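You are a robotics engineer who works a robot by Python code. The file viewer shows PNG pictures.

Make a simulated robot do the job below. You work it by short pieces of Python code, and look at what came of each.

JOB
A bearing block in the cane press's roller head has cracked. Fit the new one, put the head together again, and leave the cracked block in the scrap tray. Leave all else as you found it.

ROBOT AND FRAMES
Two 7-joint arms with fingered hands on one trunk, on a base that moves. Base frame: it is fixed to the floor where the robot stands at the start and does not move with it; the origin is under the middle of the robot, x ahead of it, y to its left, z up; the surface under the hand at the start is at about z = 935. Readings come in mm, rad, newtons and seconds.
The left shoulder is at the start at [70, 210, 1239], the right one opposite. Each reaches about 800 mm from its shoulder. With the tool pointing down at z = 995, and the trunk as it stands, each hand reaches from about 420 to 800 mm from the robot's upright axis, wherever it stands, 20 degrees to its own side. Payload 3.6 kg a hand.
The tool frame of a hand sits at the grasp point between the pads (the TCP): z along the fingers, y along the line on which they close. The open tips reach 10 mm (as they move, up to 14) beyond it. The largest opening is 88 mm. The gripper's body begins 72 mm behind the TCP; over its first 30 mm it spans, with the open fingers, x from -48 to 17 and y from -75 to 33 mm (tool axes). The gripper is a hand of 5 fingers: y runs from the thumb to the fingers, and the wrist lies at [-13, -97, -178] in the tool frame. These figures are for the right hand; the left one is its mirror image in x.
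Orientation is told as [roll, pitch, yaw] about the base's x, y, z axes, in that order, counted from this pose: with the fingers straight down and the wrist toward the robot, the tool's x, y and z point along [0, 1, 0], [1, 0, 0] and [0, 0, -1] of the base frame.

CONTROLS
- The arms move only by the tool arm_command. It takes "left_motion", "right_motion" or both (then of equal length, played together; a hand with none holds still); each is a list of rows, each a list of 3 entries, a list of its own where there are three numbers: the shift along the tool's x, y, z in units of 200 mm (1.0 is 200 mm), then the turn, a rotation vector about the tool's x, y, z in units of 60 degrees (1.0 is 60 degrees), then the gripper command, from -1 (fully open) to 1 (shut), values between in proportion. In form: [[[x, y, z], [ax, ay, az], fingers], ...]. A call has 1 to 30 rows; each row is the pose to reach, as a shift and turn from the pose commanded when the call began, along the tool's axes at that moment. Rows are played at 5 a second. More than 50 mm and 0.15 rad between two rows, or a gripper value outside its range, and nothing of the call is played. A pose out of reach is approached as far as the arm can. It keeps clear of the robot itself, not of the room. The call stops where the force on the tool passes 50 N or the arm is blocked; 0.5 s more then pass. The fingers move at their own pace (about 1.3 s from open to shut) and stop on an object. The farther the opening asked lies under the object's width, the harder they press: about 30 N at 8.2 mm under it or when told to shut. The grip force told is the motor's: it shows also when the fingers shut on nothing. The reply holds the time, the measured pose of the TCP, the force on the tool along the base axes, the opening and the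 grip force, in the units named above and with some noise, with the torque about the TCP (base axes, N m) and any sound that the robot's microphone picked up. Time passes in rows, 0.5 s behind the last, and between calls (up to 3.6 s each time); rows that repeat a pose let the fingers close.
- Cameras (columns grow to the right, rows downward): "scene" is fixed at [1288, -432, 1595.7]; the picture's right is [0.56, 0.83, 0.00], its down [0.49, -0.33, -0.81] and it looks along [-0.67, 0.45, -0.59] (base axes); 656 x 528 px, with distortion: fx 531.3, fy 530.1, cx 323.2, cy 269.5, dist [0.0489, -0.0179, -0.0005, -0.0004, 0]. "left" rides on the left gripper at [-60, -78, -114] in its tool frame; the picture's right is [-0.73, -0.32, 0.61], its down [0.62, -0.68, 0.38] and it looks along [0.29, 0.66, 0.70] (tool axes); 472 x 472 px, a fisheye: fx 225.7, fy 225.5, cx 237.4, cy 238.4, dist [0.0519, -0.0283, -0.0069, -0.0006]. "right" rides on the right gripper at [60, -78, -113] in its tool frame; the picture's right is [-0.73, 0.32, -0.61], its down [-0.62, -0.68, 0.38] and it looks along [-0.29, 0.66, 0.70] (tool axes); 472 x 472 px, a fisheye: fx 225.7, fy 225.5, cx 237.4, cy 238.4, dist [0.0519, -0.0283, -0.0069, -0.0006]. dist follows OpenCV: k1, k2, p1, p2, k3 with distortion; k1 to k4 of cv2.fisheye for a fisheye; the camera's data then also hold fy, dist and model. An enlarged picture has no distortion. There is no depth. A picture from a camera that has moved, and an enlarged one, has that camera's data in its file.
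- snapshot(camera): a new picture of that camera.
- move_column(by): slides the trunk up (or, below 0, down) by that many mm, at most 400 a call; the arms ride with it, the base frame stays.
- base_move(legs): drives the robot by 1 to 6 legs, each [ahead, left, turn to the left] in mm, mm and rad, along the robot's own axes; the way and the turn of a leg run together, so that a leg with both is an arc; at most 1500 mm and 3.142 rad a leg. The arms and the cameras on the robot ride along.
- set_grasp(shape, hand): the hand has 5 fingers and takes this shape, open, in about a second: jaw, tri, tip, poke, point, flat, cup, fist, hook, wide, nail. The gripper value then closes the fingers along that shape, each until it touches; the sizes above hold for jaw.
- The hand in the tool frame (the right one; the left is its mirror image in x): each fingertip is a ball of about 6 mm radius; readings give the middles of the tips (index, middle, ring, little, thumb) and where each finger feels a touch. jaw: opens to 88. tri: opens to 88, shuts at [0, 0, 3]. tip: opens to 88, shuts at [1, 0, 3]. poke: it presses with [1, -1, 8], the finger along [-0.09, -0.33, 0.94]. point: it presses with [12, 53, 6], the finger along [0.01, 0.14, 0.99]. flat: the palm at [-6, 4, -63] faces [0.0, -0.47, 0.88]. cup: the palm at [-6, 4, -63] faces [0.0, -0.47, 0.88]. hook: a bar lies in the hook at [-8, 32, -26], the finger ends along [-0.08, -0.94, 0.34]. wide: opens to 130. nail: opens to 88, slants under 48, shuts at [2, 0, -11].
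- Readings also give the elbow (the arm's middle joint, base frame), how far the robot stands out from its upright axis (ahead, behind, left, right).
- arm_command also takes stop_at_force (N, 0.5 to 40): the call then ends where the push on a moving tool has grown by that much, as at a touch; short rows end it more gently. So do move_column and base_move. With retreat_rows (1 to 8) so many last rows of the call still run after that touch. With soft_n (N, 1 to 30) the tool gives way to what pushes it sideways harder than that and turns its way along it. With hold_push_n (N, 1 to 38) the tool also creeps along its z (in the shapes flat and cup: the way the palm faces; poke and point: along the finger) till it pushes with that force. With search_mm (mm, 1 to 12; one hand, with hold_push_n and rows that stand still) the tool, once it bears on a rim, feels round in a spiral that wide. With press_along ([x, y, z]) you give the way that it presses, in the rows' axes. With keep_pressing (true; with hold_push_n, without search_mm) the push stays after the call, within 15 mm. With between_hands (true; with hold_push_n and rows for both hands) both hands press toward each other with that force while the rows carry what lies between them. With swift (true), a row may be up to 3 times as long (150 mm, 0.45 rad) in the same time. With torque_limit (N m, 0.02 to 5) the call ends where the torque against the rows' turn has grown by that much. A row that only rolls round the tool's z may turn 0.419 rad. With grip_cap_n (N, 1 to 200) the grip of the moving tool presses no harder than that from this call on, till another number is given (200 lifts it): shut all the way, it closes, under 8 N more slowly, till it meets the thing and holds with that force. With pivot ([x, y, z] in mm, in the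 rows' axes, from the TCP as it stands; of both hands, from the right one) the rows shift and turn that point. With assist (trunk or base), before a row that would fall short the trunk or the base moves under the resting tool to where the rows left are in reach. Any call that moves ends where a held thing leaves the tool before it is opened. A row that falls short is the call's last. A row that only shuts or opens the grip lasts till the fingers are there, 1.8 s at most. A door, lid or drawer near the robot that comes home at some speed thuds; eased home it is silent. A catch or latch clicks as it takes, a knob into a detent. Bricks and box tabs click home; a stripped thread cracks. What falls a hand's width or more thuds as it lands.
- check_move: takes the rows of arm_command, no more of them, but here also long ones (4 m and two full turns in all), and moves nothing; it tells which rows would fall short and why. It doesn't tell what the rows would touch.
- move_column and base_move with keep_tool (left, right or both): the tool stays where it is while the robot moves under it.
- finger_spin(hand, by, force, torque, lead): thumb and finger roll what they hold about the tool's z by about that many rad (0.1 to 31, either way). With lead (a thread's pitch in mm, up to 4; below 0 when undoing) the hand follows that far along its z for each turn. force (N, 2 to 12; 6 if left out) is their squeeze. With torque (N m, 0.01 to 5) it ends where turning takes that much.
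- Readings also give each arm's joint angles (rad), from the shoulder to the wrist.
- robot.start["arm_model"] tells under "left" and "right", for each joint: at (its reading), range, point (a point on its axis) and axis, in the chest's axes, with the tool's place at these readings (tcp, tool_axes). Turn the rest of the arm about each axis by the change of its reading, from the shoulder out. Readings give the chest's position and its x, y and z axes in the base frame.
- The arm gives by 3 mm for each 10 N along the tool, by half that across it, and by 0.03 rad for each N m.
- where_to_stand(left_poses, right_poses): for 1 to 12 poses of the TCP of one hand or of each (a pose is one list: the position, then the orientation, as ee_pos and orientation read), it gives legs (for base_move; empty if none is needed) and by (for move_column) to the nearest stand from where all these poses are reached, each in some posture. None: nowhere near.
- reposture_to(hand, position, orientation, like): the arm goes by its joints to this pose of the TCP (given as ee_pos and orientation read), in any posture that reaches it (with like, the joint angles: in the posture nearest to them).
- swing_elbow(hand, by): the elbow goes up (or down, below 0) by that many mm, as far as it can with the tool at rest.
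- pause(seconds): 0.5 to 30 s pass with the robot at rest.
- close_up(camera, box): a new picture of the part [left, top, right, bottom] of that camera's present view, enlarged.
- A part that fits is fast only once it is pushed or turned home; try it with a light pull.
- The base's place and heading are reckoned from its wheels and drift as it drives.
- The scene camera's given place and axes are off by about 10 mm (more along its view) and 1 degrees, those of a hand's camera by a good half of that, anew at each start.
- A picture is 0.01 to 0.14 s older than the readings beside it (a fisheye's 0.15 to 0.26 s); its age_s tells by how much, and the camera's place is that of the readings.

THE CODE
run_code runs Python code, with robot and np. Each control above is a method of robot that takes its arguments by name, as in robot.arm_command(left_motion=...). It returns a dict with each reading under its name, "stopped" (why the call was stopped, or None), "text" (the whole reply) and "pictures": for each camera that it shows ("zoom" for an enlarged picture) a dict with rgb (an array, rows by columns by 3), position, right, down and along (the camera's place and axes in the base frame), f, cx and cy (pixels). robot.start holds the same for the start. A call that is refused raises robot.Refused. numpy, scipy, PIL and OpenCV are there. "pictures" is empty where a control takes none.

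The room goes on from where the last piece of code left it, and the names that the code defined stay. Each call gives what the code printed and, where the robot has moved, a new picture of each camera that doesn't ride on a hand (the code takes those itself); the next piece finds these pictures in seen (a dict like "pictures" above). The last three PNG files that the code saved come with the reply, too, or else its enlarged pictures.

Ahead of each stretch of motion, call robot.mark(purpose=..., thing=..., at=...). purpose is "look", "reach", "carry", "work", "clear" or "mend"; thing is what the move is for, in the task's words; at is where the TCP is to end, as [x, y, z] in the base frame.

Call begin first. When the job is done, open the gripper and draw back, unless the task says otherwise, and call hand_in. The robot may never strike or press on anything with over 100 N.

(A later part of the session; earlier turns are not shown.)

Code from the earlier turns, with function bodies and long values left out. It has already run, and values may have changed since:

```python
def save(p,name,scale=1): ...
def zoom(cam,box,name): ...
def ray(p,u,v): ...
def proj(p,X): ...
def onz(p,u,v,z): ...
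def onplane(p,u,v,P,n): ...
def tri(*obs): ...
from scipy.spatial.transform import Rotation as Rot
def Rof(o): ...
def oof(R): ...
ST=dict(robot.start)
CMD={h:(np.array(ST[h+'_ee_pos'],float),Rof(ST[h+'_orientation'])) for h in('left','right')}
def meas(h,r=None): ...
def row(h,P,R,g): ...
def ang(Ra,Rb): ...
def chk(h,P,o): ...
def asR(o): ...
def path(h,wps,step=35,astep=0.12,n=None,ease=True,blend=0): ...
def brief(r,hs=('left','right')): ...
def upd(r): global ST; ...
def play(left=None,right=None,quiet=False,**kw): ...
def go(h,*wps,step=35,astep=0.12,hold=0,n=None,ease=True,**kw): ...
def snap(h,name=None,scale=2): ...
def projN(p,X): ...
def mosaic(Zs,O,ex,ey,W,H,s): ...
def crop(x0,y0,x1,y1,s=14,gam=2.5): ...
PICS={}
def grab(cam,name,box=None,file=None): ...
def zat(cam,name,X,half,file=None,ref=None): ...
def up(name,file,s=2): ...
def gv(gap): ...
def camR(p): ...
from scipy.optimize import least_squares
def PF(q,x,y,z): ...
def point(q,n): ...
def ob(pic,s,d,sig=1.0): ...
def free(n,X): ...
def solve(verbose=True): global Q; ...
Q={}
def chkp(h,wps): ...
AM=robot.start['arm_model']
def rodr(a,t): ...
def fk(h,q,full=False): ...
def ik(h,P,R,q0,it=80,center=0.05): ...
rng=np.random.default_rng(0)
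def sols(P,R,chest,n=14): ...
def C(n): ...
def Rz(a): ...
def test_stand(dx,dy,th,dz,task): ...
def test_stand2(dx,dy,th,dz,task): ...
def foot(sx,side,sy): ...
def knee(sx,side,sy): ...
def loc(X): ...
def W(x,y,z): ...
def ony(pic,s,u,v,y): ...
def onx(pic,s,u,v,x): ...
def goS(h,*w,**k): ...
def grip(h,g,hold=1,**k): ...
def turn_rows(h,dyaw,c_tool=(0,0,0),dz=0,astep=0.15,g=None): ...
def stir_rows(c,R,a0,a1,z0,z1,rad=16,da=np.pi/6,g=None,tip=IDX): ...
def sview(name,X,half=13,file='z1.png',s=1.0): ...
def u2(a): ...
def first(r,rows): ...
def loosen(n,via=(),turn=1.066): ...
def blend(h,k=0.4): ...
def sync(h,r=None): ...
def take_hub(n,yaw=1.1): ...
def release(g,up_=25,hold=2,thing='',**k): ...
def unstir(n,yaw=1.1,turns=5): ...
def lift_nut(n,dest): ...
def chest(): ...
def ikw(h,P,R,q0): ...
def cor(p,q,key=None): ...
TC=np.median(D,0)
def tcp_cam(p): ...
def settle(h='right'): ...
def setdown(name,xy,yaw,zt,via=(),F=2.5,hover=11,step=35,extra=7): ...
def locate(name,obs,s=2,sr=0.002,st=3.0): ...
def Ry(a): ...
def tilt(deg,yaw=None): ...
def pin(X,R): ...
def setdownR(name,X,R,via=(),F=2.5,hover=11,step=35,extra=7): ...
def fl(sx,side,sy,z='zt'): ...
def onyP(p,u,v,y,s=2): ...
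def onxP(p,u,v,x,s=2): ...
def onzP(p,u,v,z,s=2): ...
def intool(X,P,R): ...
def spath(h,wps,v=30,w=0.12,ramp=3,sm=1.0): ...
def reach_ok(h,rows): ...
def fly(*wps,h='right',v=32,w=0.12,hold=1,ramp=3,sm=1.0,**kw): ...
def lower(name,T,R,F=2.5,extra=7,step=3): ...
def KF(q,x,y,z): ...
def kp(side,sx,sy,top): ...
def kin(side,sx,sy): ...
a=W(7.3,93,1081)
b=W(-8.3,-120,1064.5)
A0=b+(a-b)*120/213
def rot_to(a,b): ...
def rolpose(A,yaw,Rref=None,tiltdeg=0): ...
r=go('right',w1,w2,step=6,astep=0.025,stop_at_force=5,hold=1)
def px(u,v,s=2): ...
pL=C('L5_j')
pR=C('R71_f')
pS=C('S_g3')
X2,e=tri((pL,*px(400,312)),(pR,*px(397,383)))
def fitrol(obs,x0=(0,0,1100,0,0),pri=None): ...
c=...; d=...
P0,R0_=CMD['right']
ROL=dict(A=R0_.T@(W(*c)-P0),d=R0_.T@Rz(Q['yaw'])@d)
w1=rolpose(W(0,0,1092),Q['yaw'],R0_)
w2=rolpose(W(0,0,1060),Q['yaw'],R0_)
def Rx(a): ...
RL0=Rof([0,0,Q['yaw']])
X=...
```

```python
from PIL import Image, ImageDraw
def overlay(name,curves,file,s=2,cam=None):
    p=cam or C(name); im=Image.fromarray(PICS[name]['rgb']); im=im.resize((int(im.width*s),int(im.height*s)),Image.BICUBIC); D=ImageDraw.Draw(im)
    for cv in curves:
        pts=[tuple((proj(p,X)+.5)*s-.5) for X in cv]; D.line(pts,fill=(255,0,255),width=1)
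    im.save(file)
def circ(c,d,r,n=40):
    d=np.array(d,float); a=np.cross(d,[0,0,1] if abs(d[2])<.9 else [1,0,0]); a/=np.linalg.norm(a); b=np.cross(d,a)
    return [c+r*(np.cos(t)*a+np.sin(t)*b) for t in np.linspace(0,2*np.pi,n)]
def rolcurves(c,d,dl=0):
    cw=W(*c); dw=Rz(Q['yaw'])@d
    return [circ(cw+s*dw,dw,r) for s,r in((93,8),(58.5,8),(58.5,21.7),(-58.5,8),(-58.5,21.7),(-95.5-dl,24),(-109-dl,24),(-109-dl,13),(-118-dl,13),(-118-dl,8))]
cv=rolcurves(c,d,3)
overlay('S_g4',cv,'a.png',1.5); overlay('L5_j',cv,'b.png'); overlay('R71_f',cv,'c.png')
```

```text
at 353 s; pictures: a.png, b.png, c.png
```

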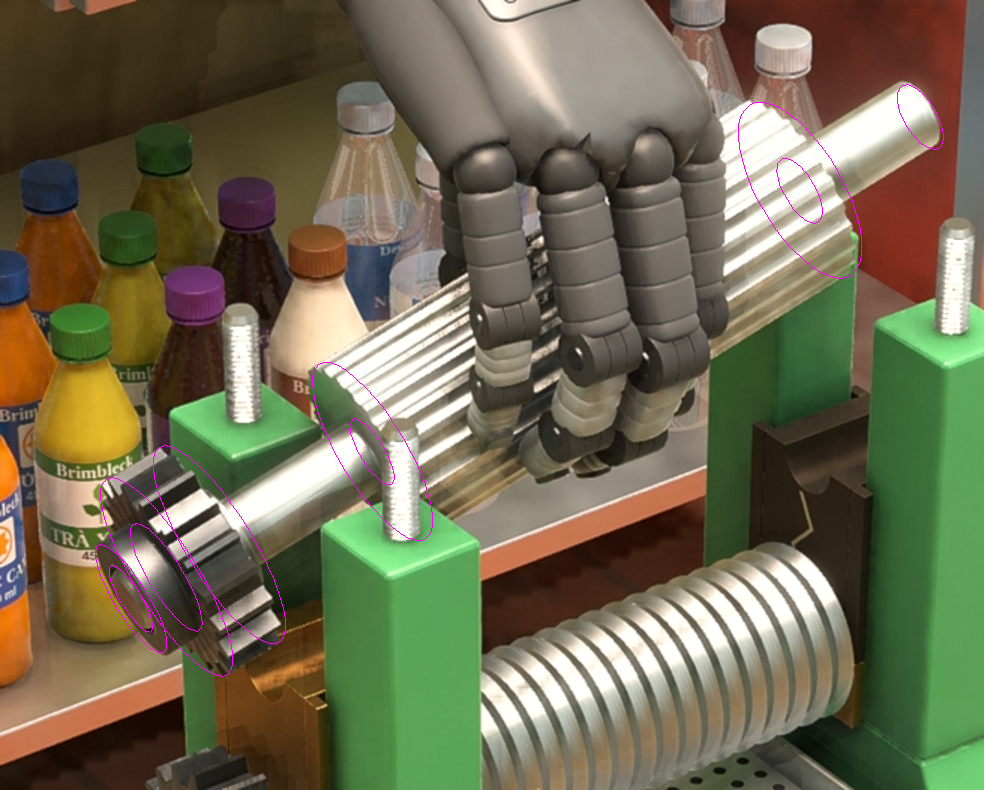

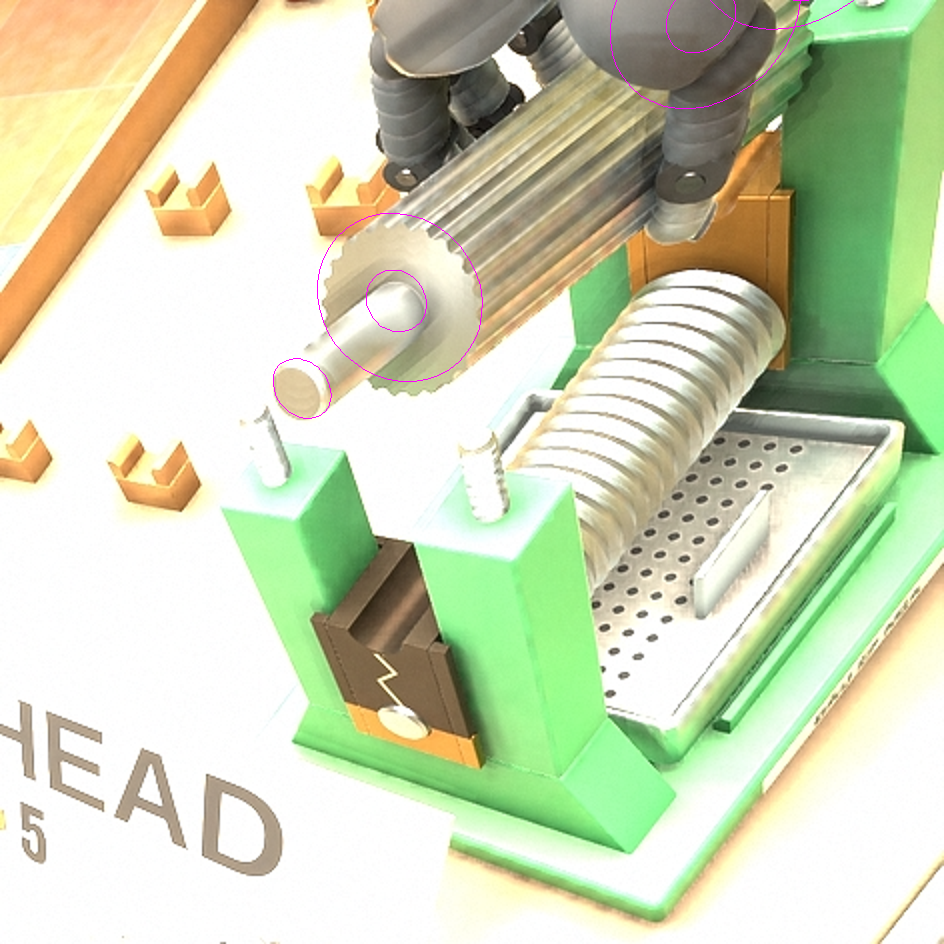

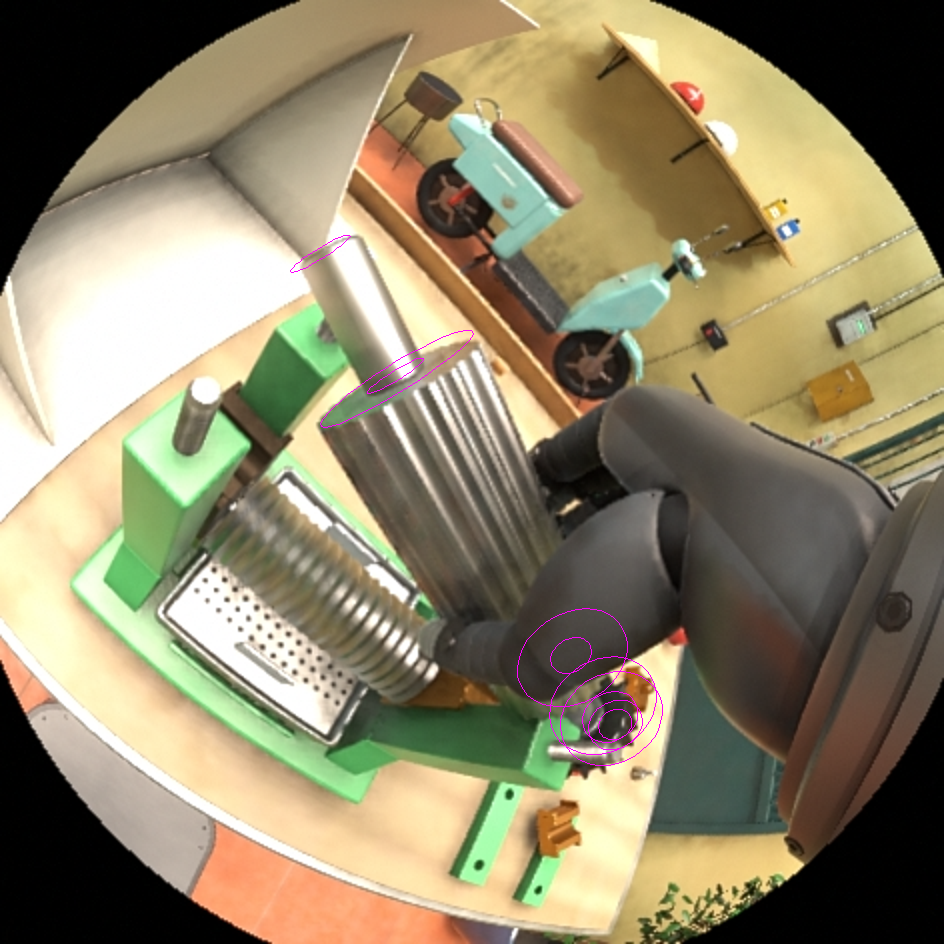

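```python
def fitrol(obs,x0=(0,0,1100,0,0)):
    """obs: (cam, s or None, u, v, scale)"""
    def ax(x):
        d=np.array([-np.sin(x[3])*np.cos(x[4]),np.cos(x[3])*np.cos(x[4]),np.sin(x[4])]); return x[:3],d
    def f(x,ss=None):
        c,d=ax(x); o=[]; dw=Rz(Q['yaw'])@d
        for p,s,u,v,sc in obs:
            oo,dd=ray(p,*px(u,v,sc)); dd=dd/np.linalg.norm(dd); M=np.eye(3)-np.outer(dd,dd)
            if s is None: s=-(dw@M@(W(*c)-oo))/(dw@M@dw)
            if ss is not None: ss.append(round(float(s),1))
            o.append(M@(W(*c)+s*dw-oo))
        return np.concatenate(o)
    so=least_squares(f,np.array(x0,float)); c,d=ax(so.x); ss=[]; f(so.x,ss)
    print('centre',c.round(1),'yaw',np.degrees(so.x[3]).round(1),'tilt',np.degrees(so.x[4]).round(1),'res',np.linalg.norm(so.fun.reshape(-1,3),axis=1).round(1),'s',ss)
    return c,d
c,d=fitrol([(C('L5_j'),93,298,392,2),(C('R71_f'),93,333,255,2),(C('S_g4'),93,918,114,1.5),(C('L5_j'),58.5,400,312,2),(C('R71_f'),58.5,399,385,2),(C('S_g4'),None,134,599,1.5),(C('S_g3'),None,626,378,1.5),(C('L6_j'),None,430,540,2)])
cv=rolcurves(c,d,0)
overlay('S_g4',cv,'a.png',1.5); overlay('L6_j',cv,'b.png'); overlay('R71_f',cv,'c.png')
def solsh(h,P,R,n=30):
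    lo_,hi_=np.array(AM[h]['range']).T; out=[]; ch,CA=chest()
    for i in range(n):
        q,e,mg,el=ikw(h,P,R,rng.uniform(lo_,hi_))
        if e<1.5 and not any(abs(q-o[0]).max()<0.5 for o in out): out.append((q,mg,ch+CA@el))
    return sorted(out,key=lambda o:-o[1])
for nm,X in (('press',W(0,11.5,1052)),('cradle',KF(Q,0,11.5,962))):
    print(nm)
    for q,mg,el in solsh('left',X,RL0): print('  ',q.round(2),round(mg,2),el.round())
```

```text
centre [  -2.5   -6.7 1112.9] yaw -7.7 tilt 19.1 res [2.4 0.6 1.5 1.2 2.7 0.3 0.3 0.6] s [93.0, 93.0, 93.0, 58.5, 58.5, -113.9, -55.3, -36.7]
press
   [ 2.04  0.49 -2.08  2.21 -2.09  1.17 -1.34] 0.24 [ 409.  372. 1352.]
   [ 1.99  0.52 -2.03  2.21  1.04 -1.22  1.78] 0.19 [ 411.  378. 1339.]
cradle
   [ 1.54  0.01 -1.9   1.02 -2.05  0.96 -1.92] 0.41 [ 472.  230. 1220.]
   [ 1.4   0.04 -1.62  1.02  0.87 -1.09  1.12] 0.33 [ 467.  236. 1184.]
   [ 1.04 -0.08 -0.91  1.02  0.29 -1.31  0.76] 0.11 [ 438.  204. 1099.]
   [ 0.83 -0.4  -0.24  1.02  2.83  1.3  -2.79] 0.01 [ 400.  122. 1069.]
at 353 s; pictures: a.png, b.png, c.png
```

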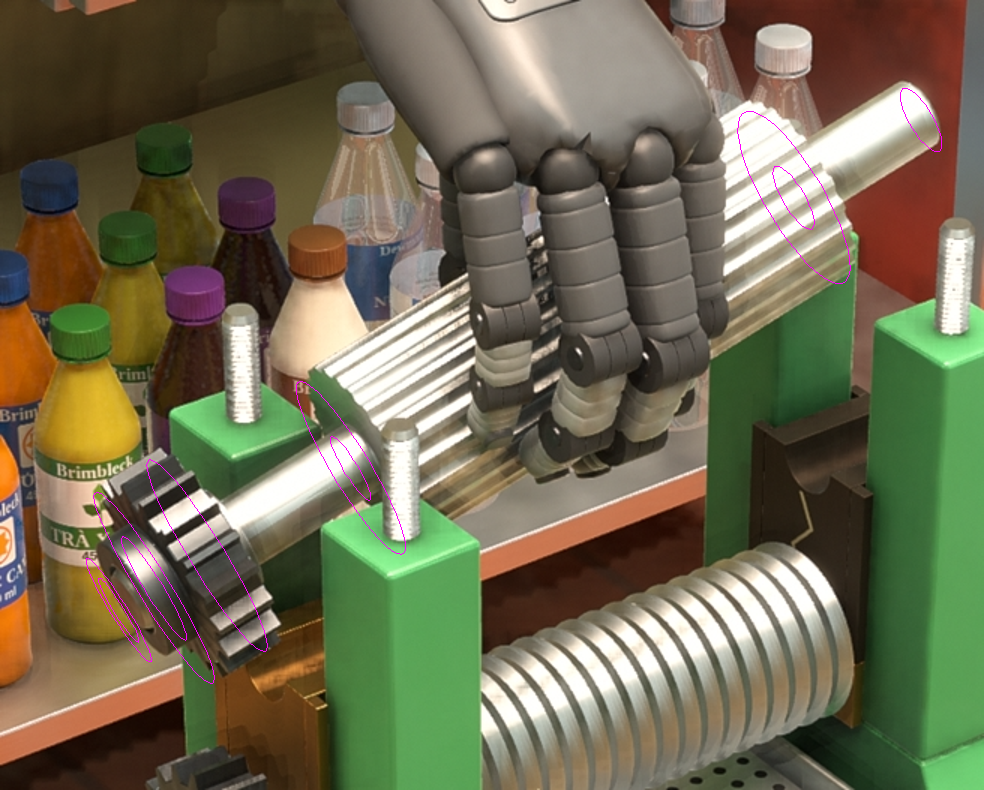

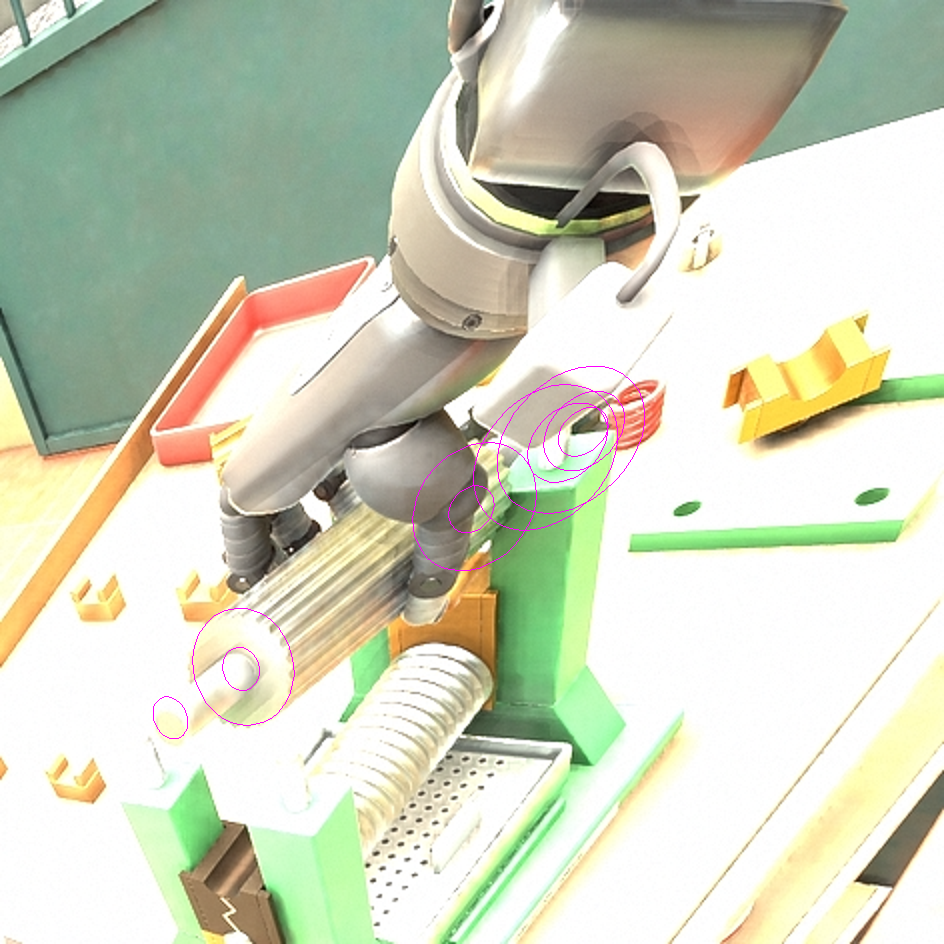

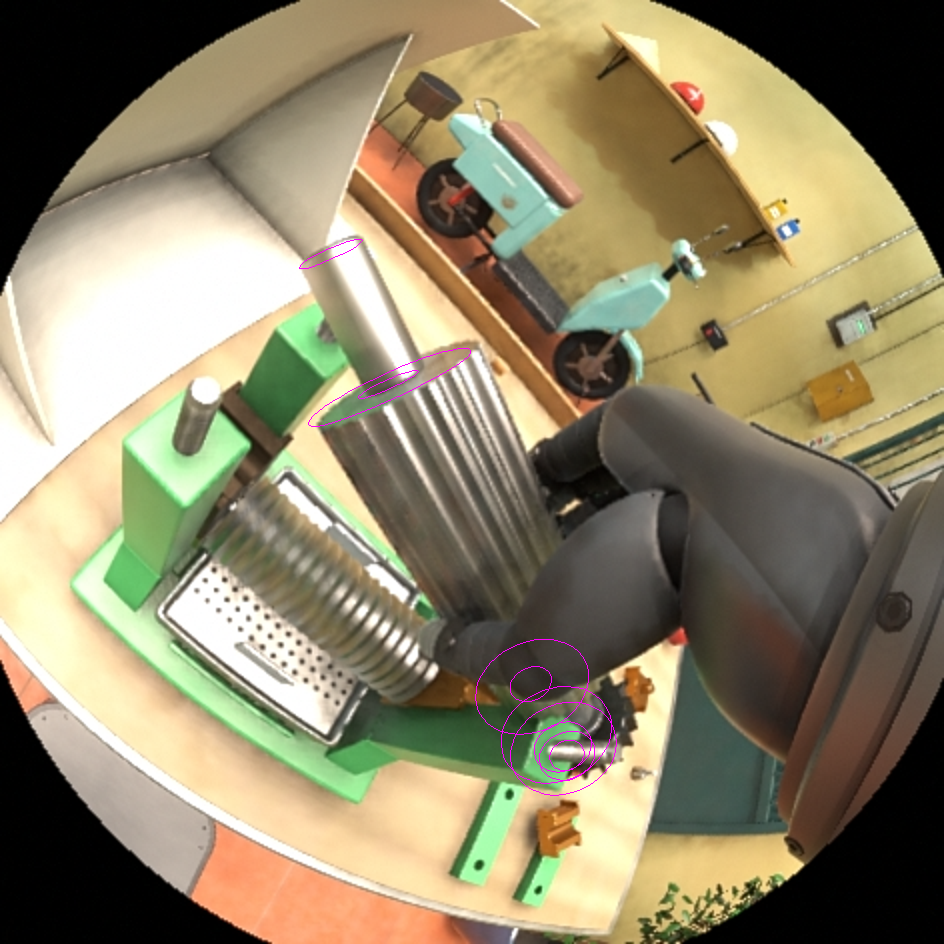

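```python
c,d=fitrol([(C('L5_j'),93,298,392,2),(C('R71_f'),93,333,255,2),(C('S_g4'),93,918,114,1.5),(C('L5_j'),58.5,400,312,2),(C('R71_f'),58.5,399,385,2),(C('S_g4'),None,134,599,1.5),(C('S_g3'),None,626,378,1.5),(C('R71_f'),-98,586,718,2)])
settle(); P0,R0_=CMD['right']
ROL=dict(A=R0_.T@(W(*c)-P0),d=R0_.T@Rz(Q['yaw'])@d); print(ROL)
# turn about the low end first, so that the roller comes away from the right post as it levels
wA=rolpose(W(0.5,-2.5,1103),Q['yaw']-0.025,R0_,7)
wB=rolpose(W(0,0,1090),Q['yaw'],R0_,-0.5)
print(wB[0],oof(wB[1]),chkp('right',[wA,wB]))
robot.mark(purpose='mend',thing='upper roller',at=wB[0].tolist())
r=go('right',wA,wB,step=5,astep=0.045,stop_at_force=6,hold=2)
print(r['right_mean force'],r['right_fingertips'])
zat('scene','S_g5',W(0,-20,1085),45); up('S_g5','c.png',1.5)
grab('left','L7_f'); zat('left','L7_j',W(0,75,1075),35); up('L7_j','a.png',2)
grab('right','R72_f'); up('R72_f','b.png',2)
```

```text
centre [   2.2   -8.4 1116.8] yaw -4.0 tilt 16.1 res [1.6 1.5 1.6 2.1 1.5 0.1 0.6 0.9] s [93.0, 93.0, 93.0, 58.5, 58.5, -116.7, -57.8, -98.0]
{'A': array([  3.88,   0.7 , -12.96]), 'd': array([ 0.93,  0.13, -0.35])}
[ 563.53   83.15 1079.27] [-0.36  0.04  0.17] every row is in reach
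t=356.7 stopped=None
 right pos [563.6, 84.4, 1078.2] ori [-0.361, 0.035, 0.17] F [1.4, 0.0, -17.0] T [0.11, -0.07, 0.04] gap 22.9 gf 29.9
 left_mean force: [0.13, 0.07, 0.15]
 right_mean force: [0.32, 0.13, -15.95]
 right_touch: [[2.2, 15.6, -2.8], [-7.8, 13.7, 1.9], [-22.1, 14.9, 0.2], None, [-0.3, -21.8, -5.0]]
 right joints allow a turn about the tool's z of: [0.349, -2.269]
[0.32, 0.13, -15.95] [[2.8, 15.5, 2.0], [-8.0, 16.9, 2.7], [-22.7, 19.5, -0.2], [-34.7, 17.4, -9.9], [2.4, -22.7, 1.4]]
at 357 s; pictures: scene, c.png, a.png, b.png
```

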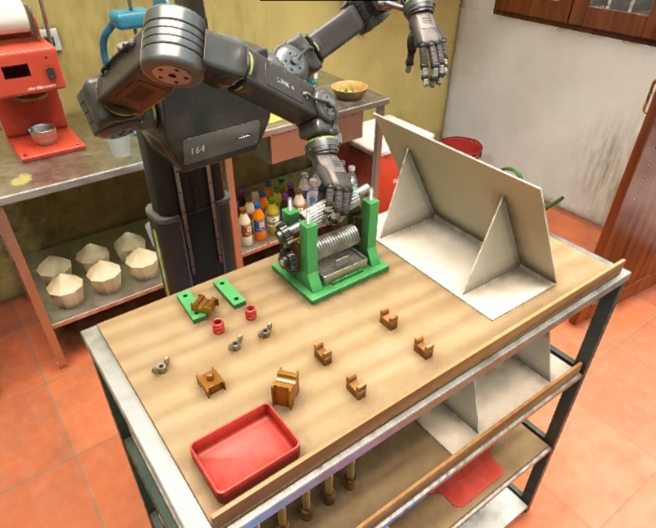

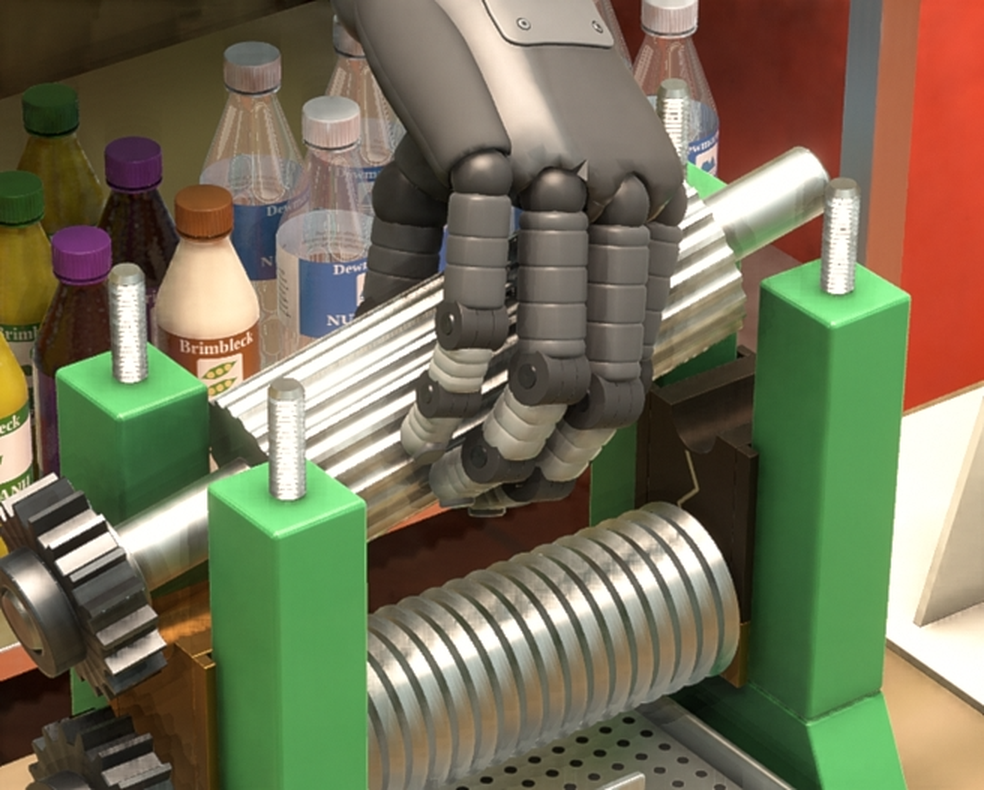

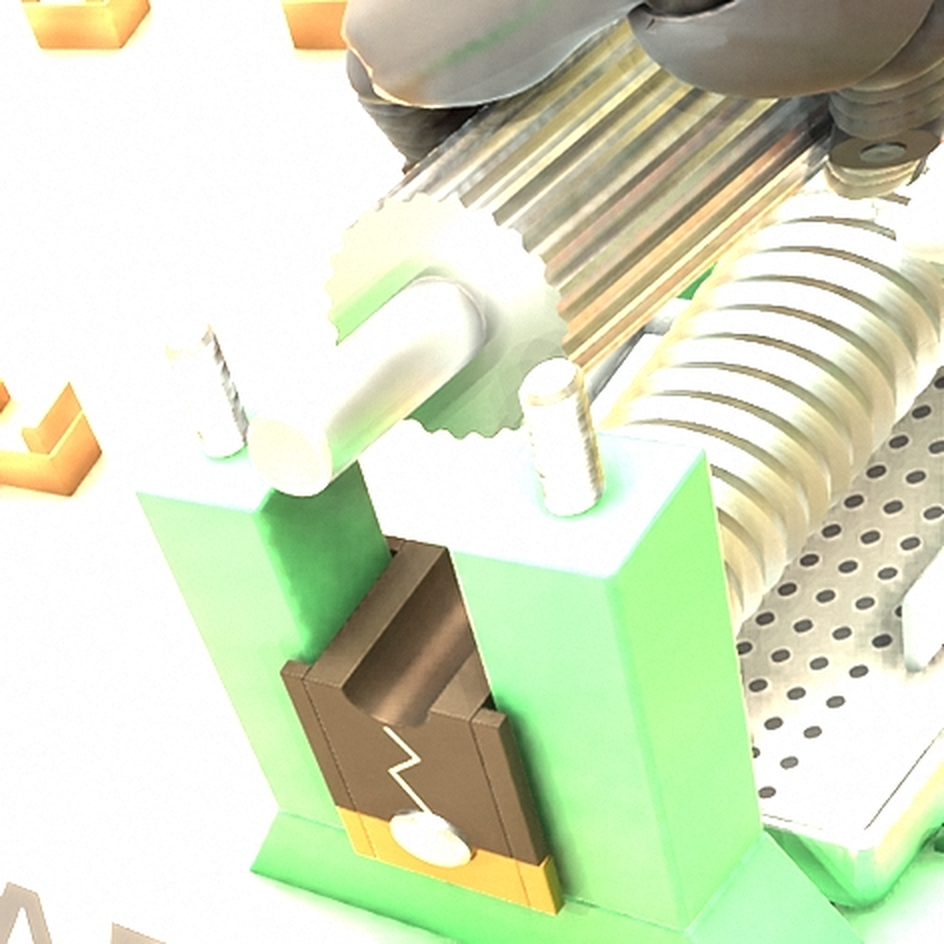

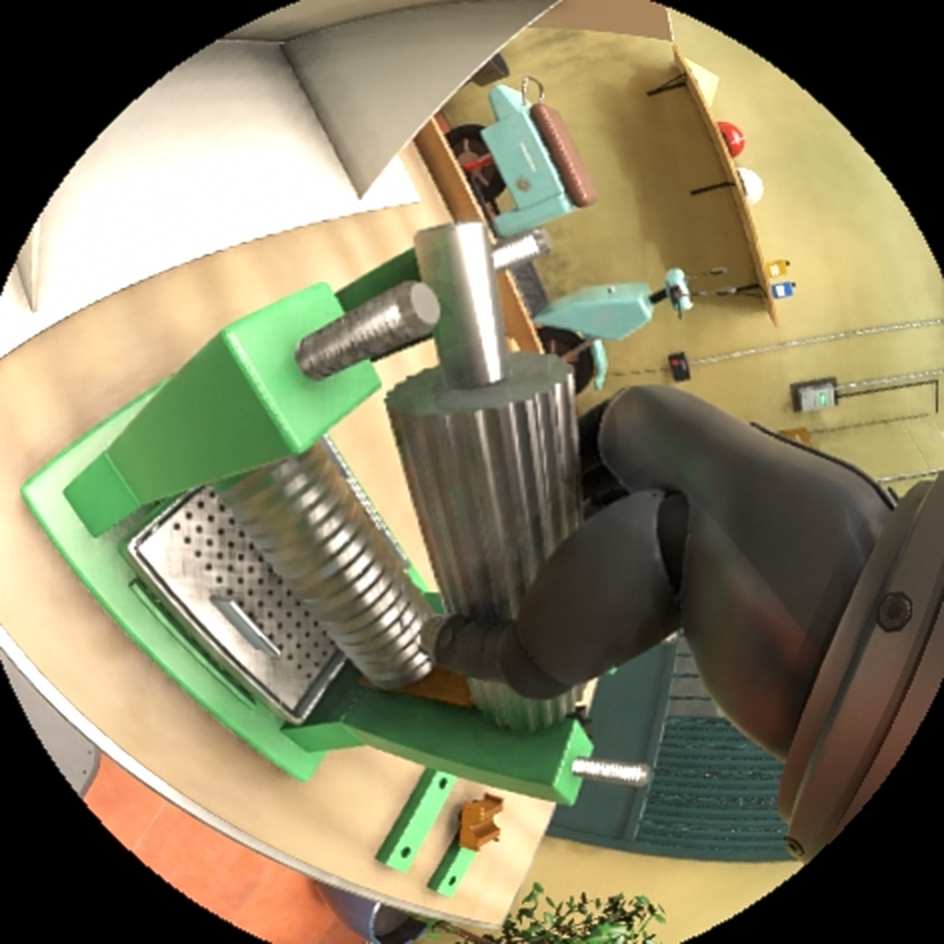

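```python
zat('scene','S_g6',W(0,-85,1070),26); up('S_g6','a.png',1.5)
c,d=fitrol([(C('L7_j'),93,290,455,2),(C('R72_f'),93,451,228,2),(C('S_g5'),93,808,178,1.5),(C('L7_j'),58.5,447,316,2),(C('R72_f'),58.5,478,381,2),(C('S_g5'),-118,22,622,1.5)])
cv=rolcurves(c,d,1)
overlay('S_g6',cv,'b.png',1.5); overlay('S_g5',cv,'c.png',1.5)
for s in (93,63.6,58.5,-58.5,-63.6,-90.9,-102): print(s,(c+s*d).round(1))
print(loc(meas('right')[0]))
```

```text
centre [  -0.4   -4.2 1093.6] yaw -4.6 tilt 13.8 res [2.1 1.6 1.  1.5 1.5 0.1] s [93.0, 93.0, 93.0, 58.5, 58.5, -118.0]
93 [   6.9   85.8 1115.8]
63.6 [   4.6   57.4 1108.8]
58.5 [   4.2   52.4 1107.5]
-58.5 [  -4.9  -60.8 1079.6]
-63.6 [  -5.3  -65.7 1078.4]
-90.9 [  -7.5  -92.2 1071.9]
-102 [  -8.3 -102.9 1069.2]
[   0.1   -7.  1078.2]
at 357 s; pictures: a.png, b.png, c.png
```

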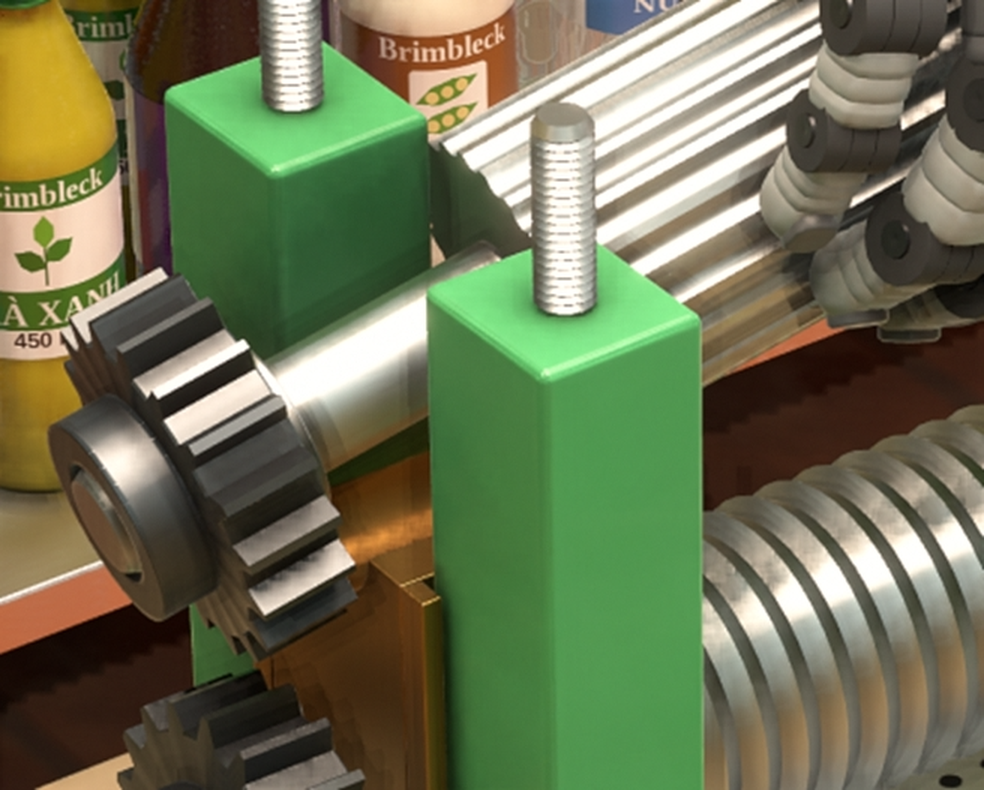

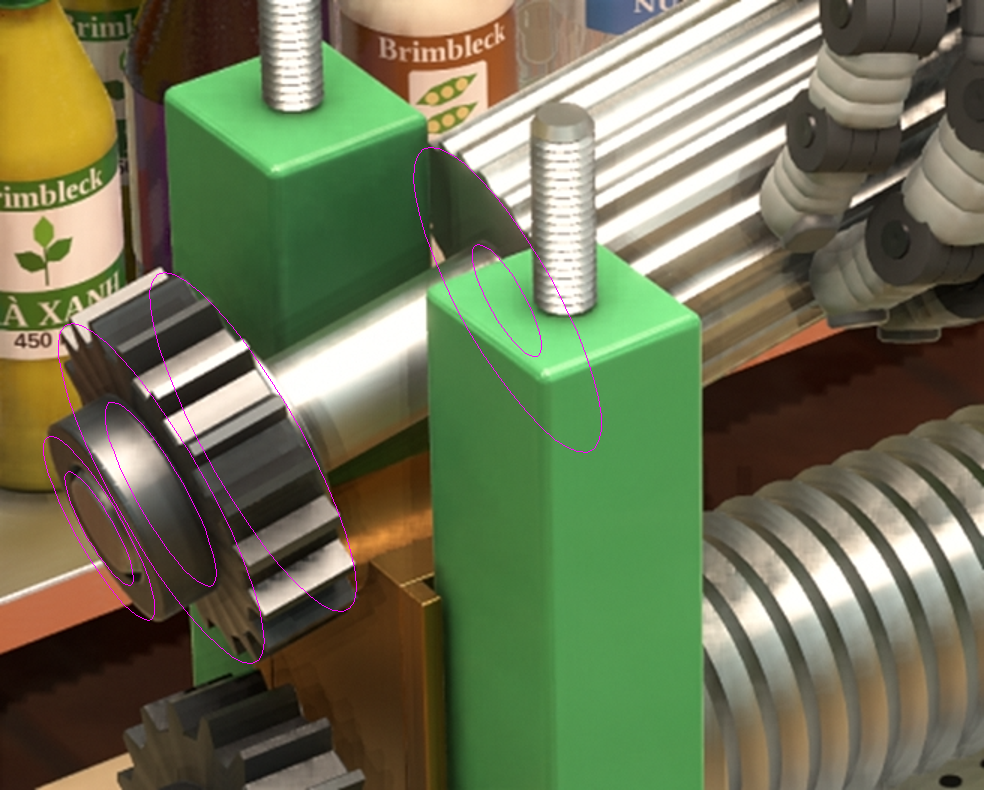

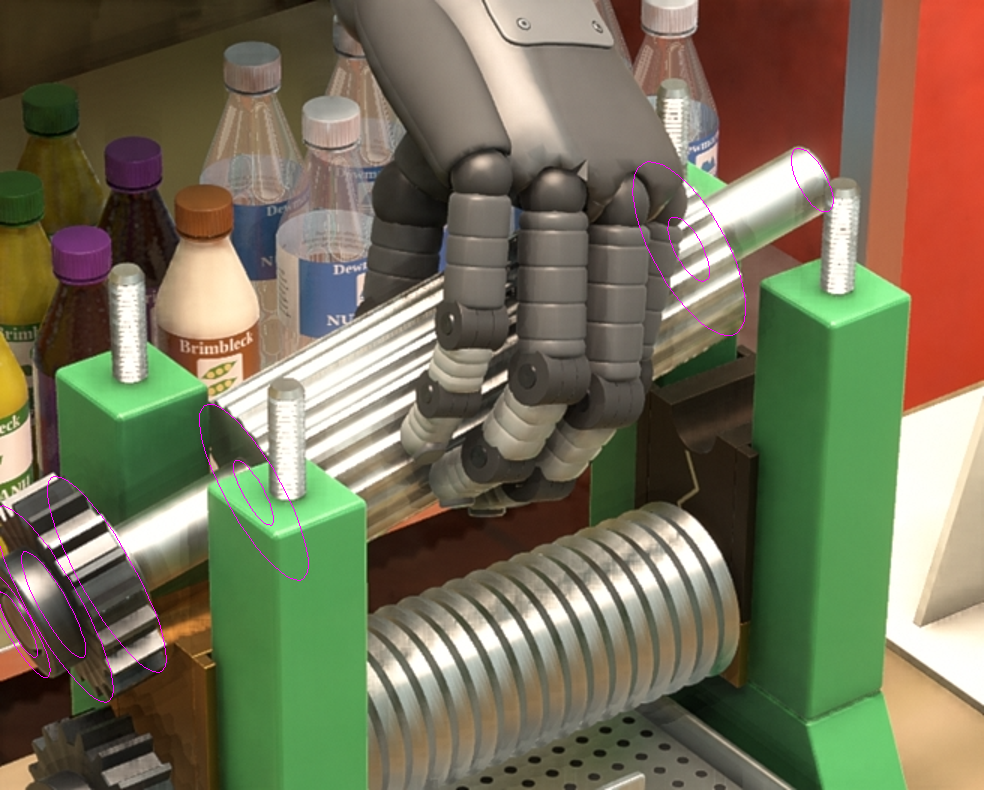

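```python
settle(); P0,R0_=CMD['right']
print('cam',loc(P0+R0_@TC), loc(P0))
R1=Rz(0.05)@Rx(0.06)@R0_
T=W(0.6,-7,1040)
print('cam',loc(T+R1@TC))
robot.mark(purpose='mend',thing='upper roller',at=T.tolist())
r=go('right',(W(1.2,-7,1068),Rz(0.03)@R0_),(T,R1),step=4,astep=0.04,ease=False,stop_at_force=6)
print(r['right_fingertips'],loc(meas('right')[0]))
zat('scene','S_g7',W(0,-85,1060),26); up('S_g7','c.png',1.5)
grab('left','L8_f'); zat('left','L8_j',W(0,75,1065),28); up('L8_j','a.png',2)
grab('right','R73_f'); up('R73_f','b.png',2)
```

```text
cam [ -85.9   76.4 1165.8] [   0.5   -7.8 1078.3]
cam [ -89.8   67.3 1132.1]
t=359.6 stopped=stopped in row 10 (right hand): the force on the tool changed by as much as was asked; the commanded pose now lies on the row's line, as far along as the tool got
 right pos [563.2, 84.0, 1043.2] ori [-0.32, 0.033, 0.226] F [0.2, 1.2, -11.8] T [-0.18, -0.01, 0.07] gap 23.7 gf 29.9
 right_touch: [[2.4, 21.3, -12.5], [-8.4, 13.9, 1.2], [-21.7, 14.8, -2.0], [-35.5, 14.3, -9.5], [-2.3, -22.5, -6.7]]
 right joints allow a turn about the tool's z of: [0.524, -2.269]
 stopped in row 10 (right hand): the force on the tool changed by as much as was asked; the commanded pose now lies on the row's line, as far along as the tool got
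[[2.2, 14.5, 1.8], [-8.2, 15.6, 3.3], [-22.2, 17.7, 0.3], [-35.8, 16.4, -9.5], [-1.1, -22.4, 1.9]] [  -0.3   -7.4 1043.2]
at 360 s; pictures: scene, c.png, a.png, b.png
```

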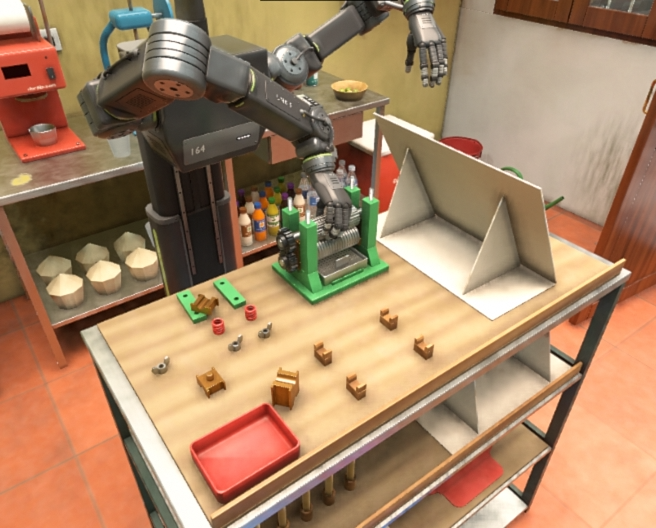

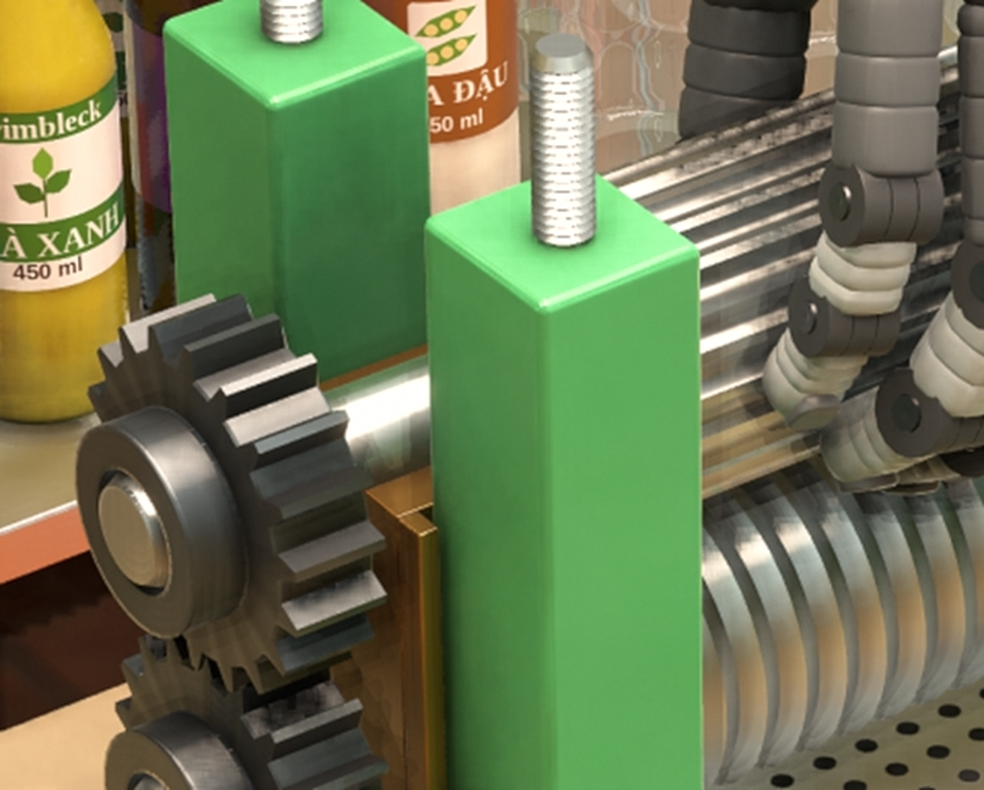

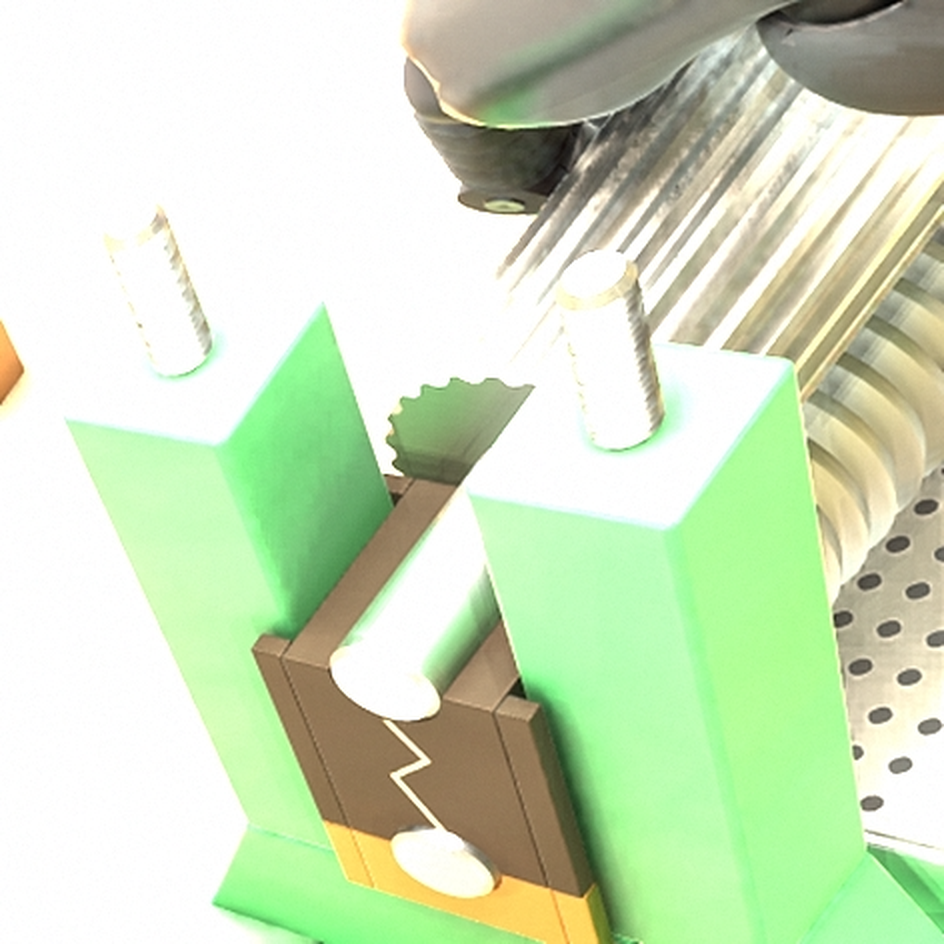

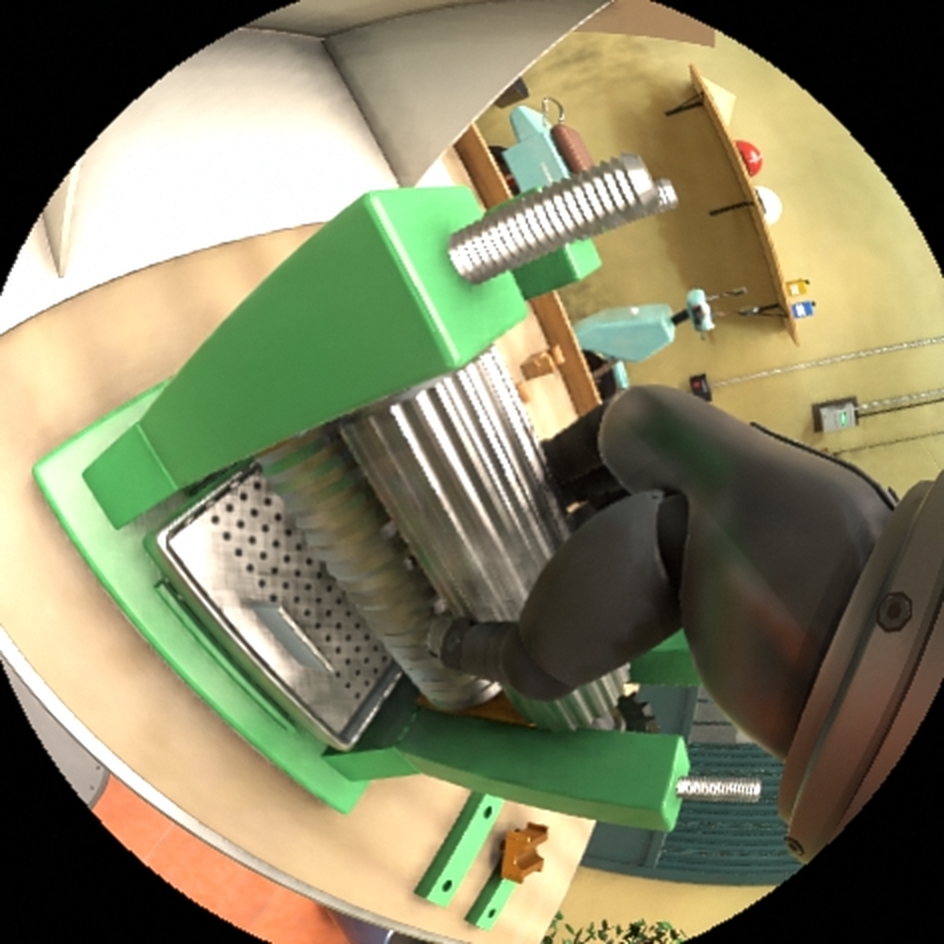

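```python
def RGr(ro,yaw=None): return Rz(Q['yaw'] if yaw is None else yaw)@Rx(np.radians(ro))@Rof([0,0,0])
def links(h,q,dz=0):
    ch,CA=chest(); P,R,pts,ax=fk(h,q,True); return (pts@CA.T+ch+[0,0,dz])
def segd(a,b,c,d):
    A=a+np.linspace(0,1,25)[:,None]*(b-a); B=c+np.linspace(0,1,25)[:,None]*(d-c)
    return np.linalg.norm(A[:,None]-B[None],axis=2).min()
BE=(np.array([439,272,1195.]),np.array([848,288,1195.]))
def clear(h,q,dz=0):
    L=links(h,q,dz); s,e,w=L[1],L[3],L[5]
    bd=min(segd(s,e,*BE),segd(e,w,*BE))
    st=min(min(segd(s,e,W(x,y,1128),W(x,y,1000)),segd(e,w,W(x,y,1128),W(x,y,1000))) for x in(-30,30) for y in(-75,75))
    return e.round(),round(bd),round(st)
for dz in (0,60,120):
    print('trunk',dz)
    q=np.array([1.99,0.52,-2.03,2.21,1.04,-1.22,1.78])
    for nm,X in (('press',W(0,11.5,1046)),('high',W(0,11.5,1145)),('mid',KF(Q,-60,50,1140)),('cradle',KF(Q,0,11.5,955))):
        q,e,mg,el=ikw('left',X-[0,0,dz],RL0,q); print(' L',nm,q.round(2),round(e,1),round(mg,2),clear('left',q,dz))
    q=np.array([1.56,0.88,-1.67,2.34,0.78,-1.14,1.86])
    for nm,X in (('press',W(0,-102,1053)),('high',W(0,-102,1150)),('mid',KF(Q,-60,-64,1140)),('cradle',KF(Q,0,-102,963))):
        q,e,mg,el=ikw('right',X-[0,0,dz],RGr(32),q); print(' R',nm,q.round(2),round(e,1),round(mg,2),clear('right',q,dz))
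zat('scene','S_brd',np.array([600,270,1100.]),130); up('S_brd','a.png',1.5)
```

```text
trunk 0
 L press [ 1.98  0.52 -2.03  2.2   1.02 -1.22  1.78] 0.0 0.2 (array([ 411.,  378., 1334.]), 88, 128)
 L high [ 2.24  0.54 -1.97  2.16  1.36 -1.2   1.6 ] 0.0 0.21 (array([ 373.,  379., 1399.]), 167, 212)
 L mid [ 1.99  0.26 -1.88  1.49  1.37 -1.16  1.26] 0.0 0.26 (array([ 438.,  302., 1350.]), 144, 196)
 L cradle [ 1.4   0.04 -1.64  1.01  0.88 -1.07  1.12] 0.0 0.35 (array([ 466.,  234., 1181.]), 40, 37)
 R press [ 1.36  0.95 -1.5   2.35  0.74 -1.08  1.83] 0.0 0.16 (array([ 424., -407., 1197.]), 392, 163)
 R high [ 1.78  0.94 -1.58  2.34  1.1  -1.09  1.82] 0.0 0.17 (array([ 424., -407., 1280.]), 404, 222)
 R mid [ 1.6   0.9  -1.46  1.81  1.29 -0.93  1.26] 0.0 0.48 (array([ 438., -395., 1246.]), 453, 242)
 R cradle [ 1.13  0.78 -1.3   1.42  1.2  -0.65  0.91] 0.0 0.76 (array([ 440., -370., 1143.]), 491, 234)
trunk 60
 L press [ 1.77  0.52 -2.04  2.17  0.82 -1.25  1.81] 0.0 0.16 (array([ 426.,  378., 1338.]), 90, 128)
 L high [ 2.09  0.53 -2.02  2.2   1.16 -1.2   1.72] 0.0 0.21 (array([ 397.,  378., 1423.]), 176, 212)
 L mid [ 1.85  0.27 -1.87  1.53  1.21 -1.14  1.34] 0.0 0.27 (array([ 450.,  307., 1370.]), 164, 196)
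 L cradle [ 1.24 -0.01 -1.55  0.88  0.72 -1.    1.08] 0.0 0.39 (array([ 454.,  218., 1196.]), 54, 48)
 R press [ 1.08  0.92 -1.41  2.3   0.54 -1.04  1.78] 0.0 0.21 (array([ 410., -404., 1203.]), 392, 163)
 R high [ 1.51  0.95 -1.51  2.36  0.87 -1.09  1.83] 0.0 0.15 (array([ 427., -408., 1286.]), 404, 222)
 R mid [ 1.41  0.9  -1.4   1.82  1.14 -0.87  1.28] 0.0 0.54 (array([ 436., -396., 1267.]), 453, 242)
 R cradle [ 1.01  0.72 -1.27  1.31  1.17 -0.56  0.83] 0.0 0.86 (array([ 436., -355., 1172.]), 491, 234)
trunk 120
 L press [ 1.52  0.53 -1.98  2.1   0.62 -1.29  1.78] 0.0 0.12 (array([ 426.,  382., 1331.]), 86, 128)
 L high [ 1.91  0.52 -2.04  2.2   0.95 -1.23  1.8 ] 0.0 0.18 (array([ 417.,  378., 1436.]), 181, 212)
 L mid [ 1.69  0.28 -1.85  1.52  1.04 -1.13  1.38] 0.0 0.28 (array([ 458.,  308., 1383.]), 173, 196)
 L cradle [ 1.1  -0.12 -1.45  0.64  0.6  -0.87  1.  ] 0.0 0.29 (array([ 438.,  185., 1222.]), 91, 55)
 R press [ 0.84  0.88 -1.33  2.2   0.38 -0.97  1.72] 0.0 0.31 (array([ 389., -398., 1218.]), 392, 163)
 R high [ 1.19  0.93 -1.39  2.34  0.66 -1.09  1.77] 0.0 0.17 (array([ 417., -406., 1285.]), 404, 222)
 R mid [ 1.2   0.87 -1.31  1.79  1.   -0.82  1.27] 0.0 0.59 (array([ 430., -392., 1285.]), 453, 242)
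 R cradle [ 0.91  0.63 -1.24  1.14  1.23 -0.46  0.66] 0.0 0.95 (array([ 432., -332., 1202.]), 491, 234)
at 360 s; pictures: a.png
```

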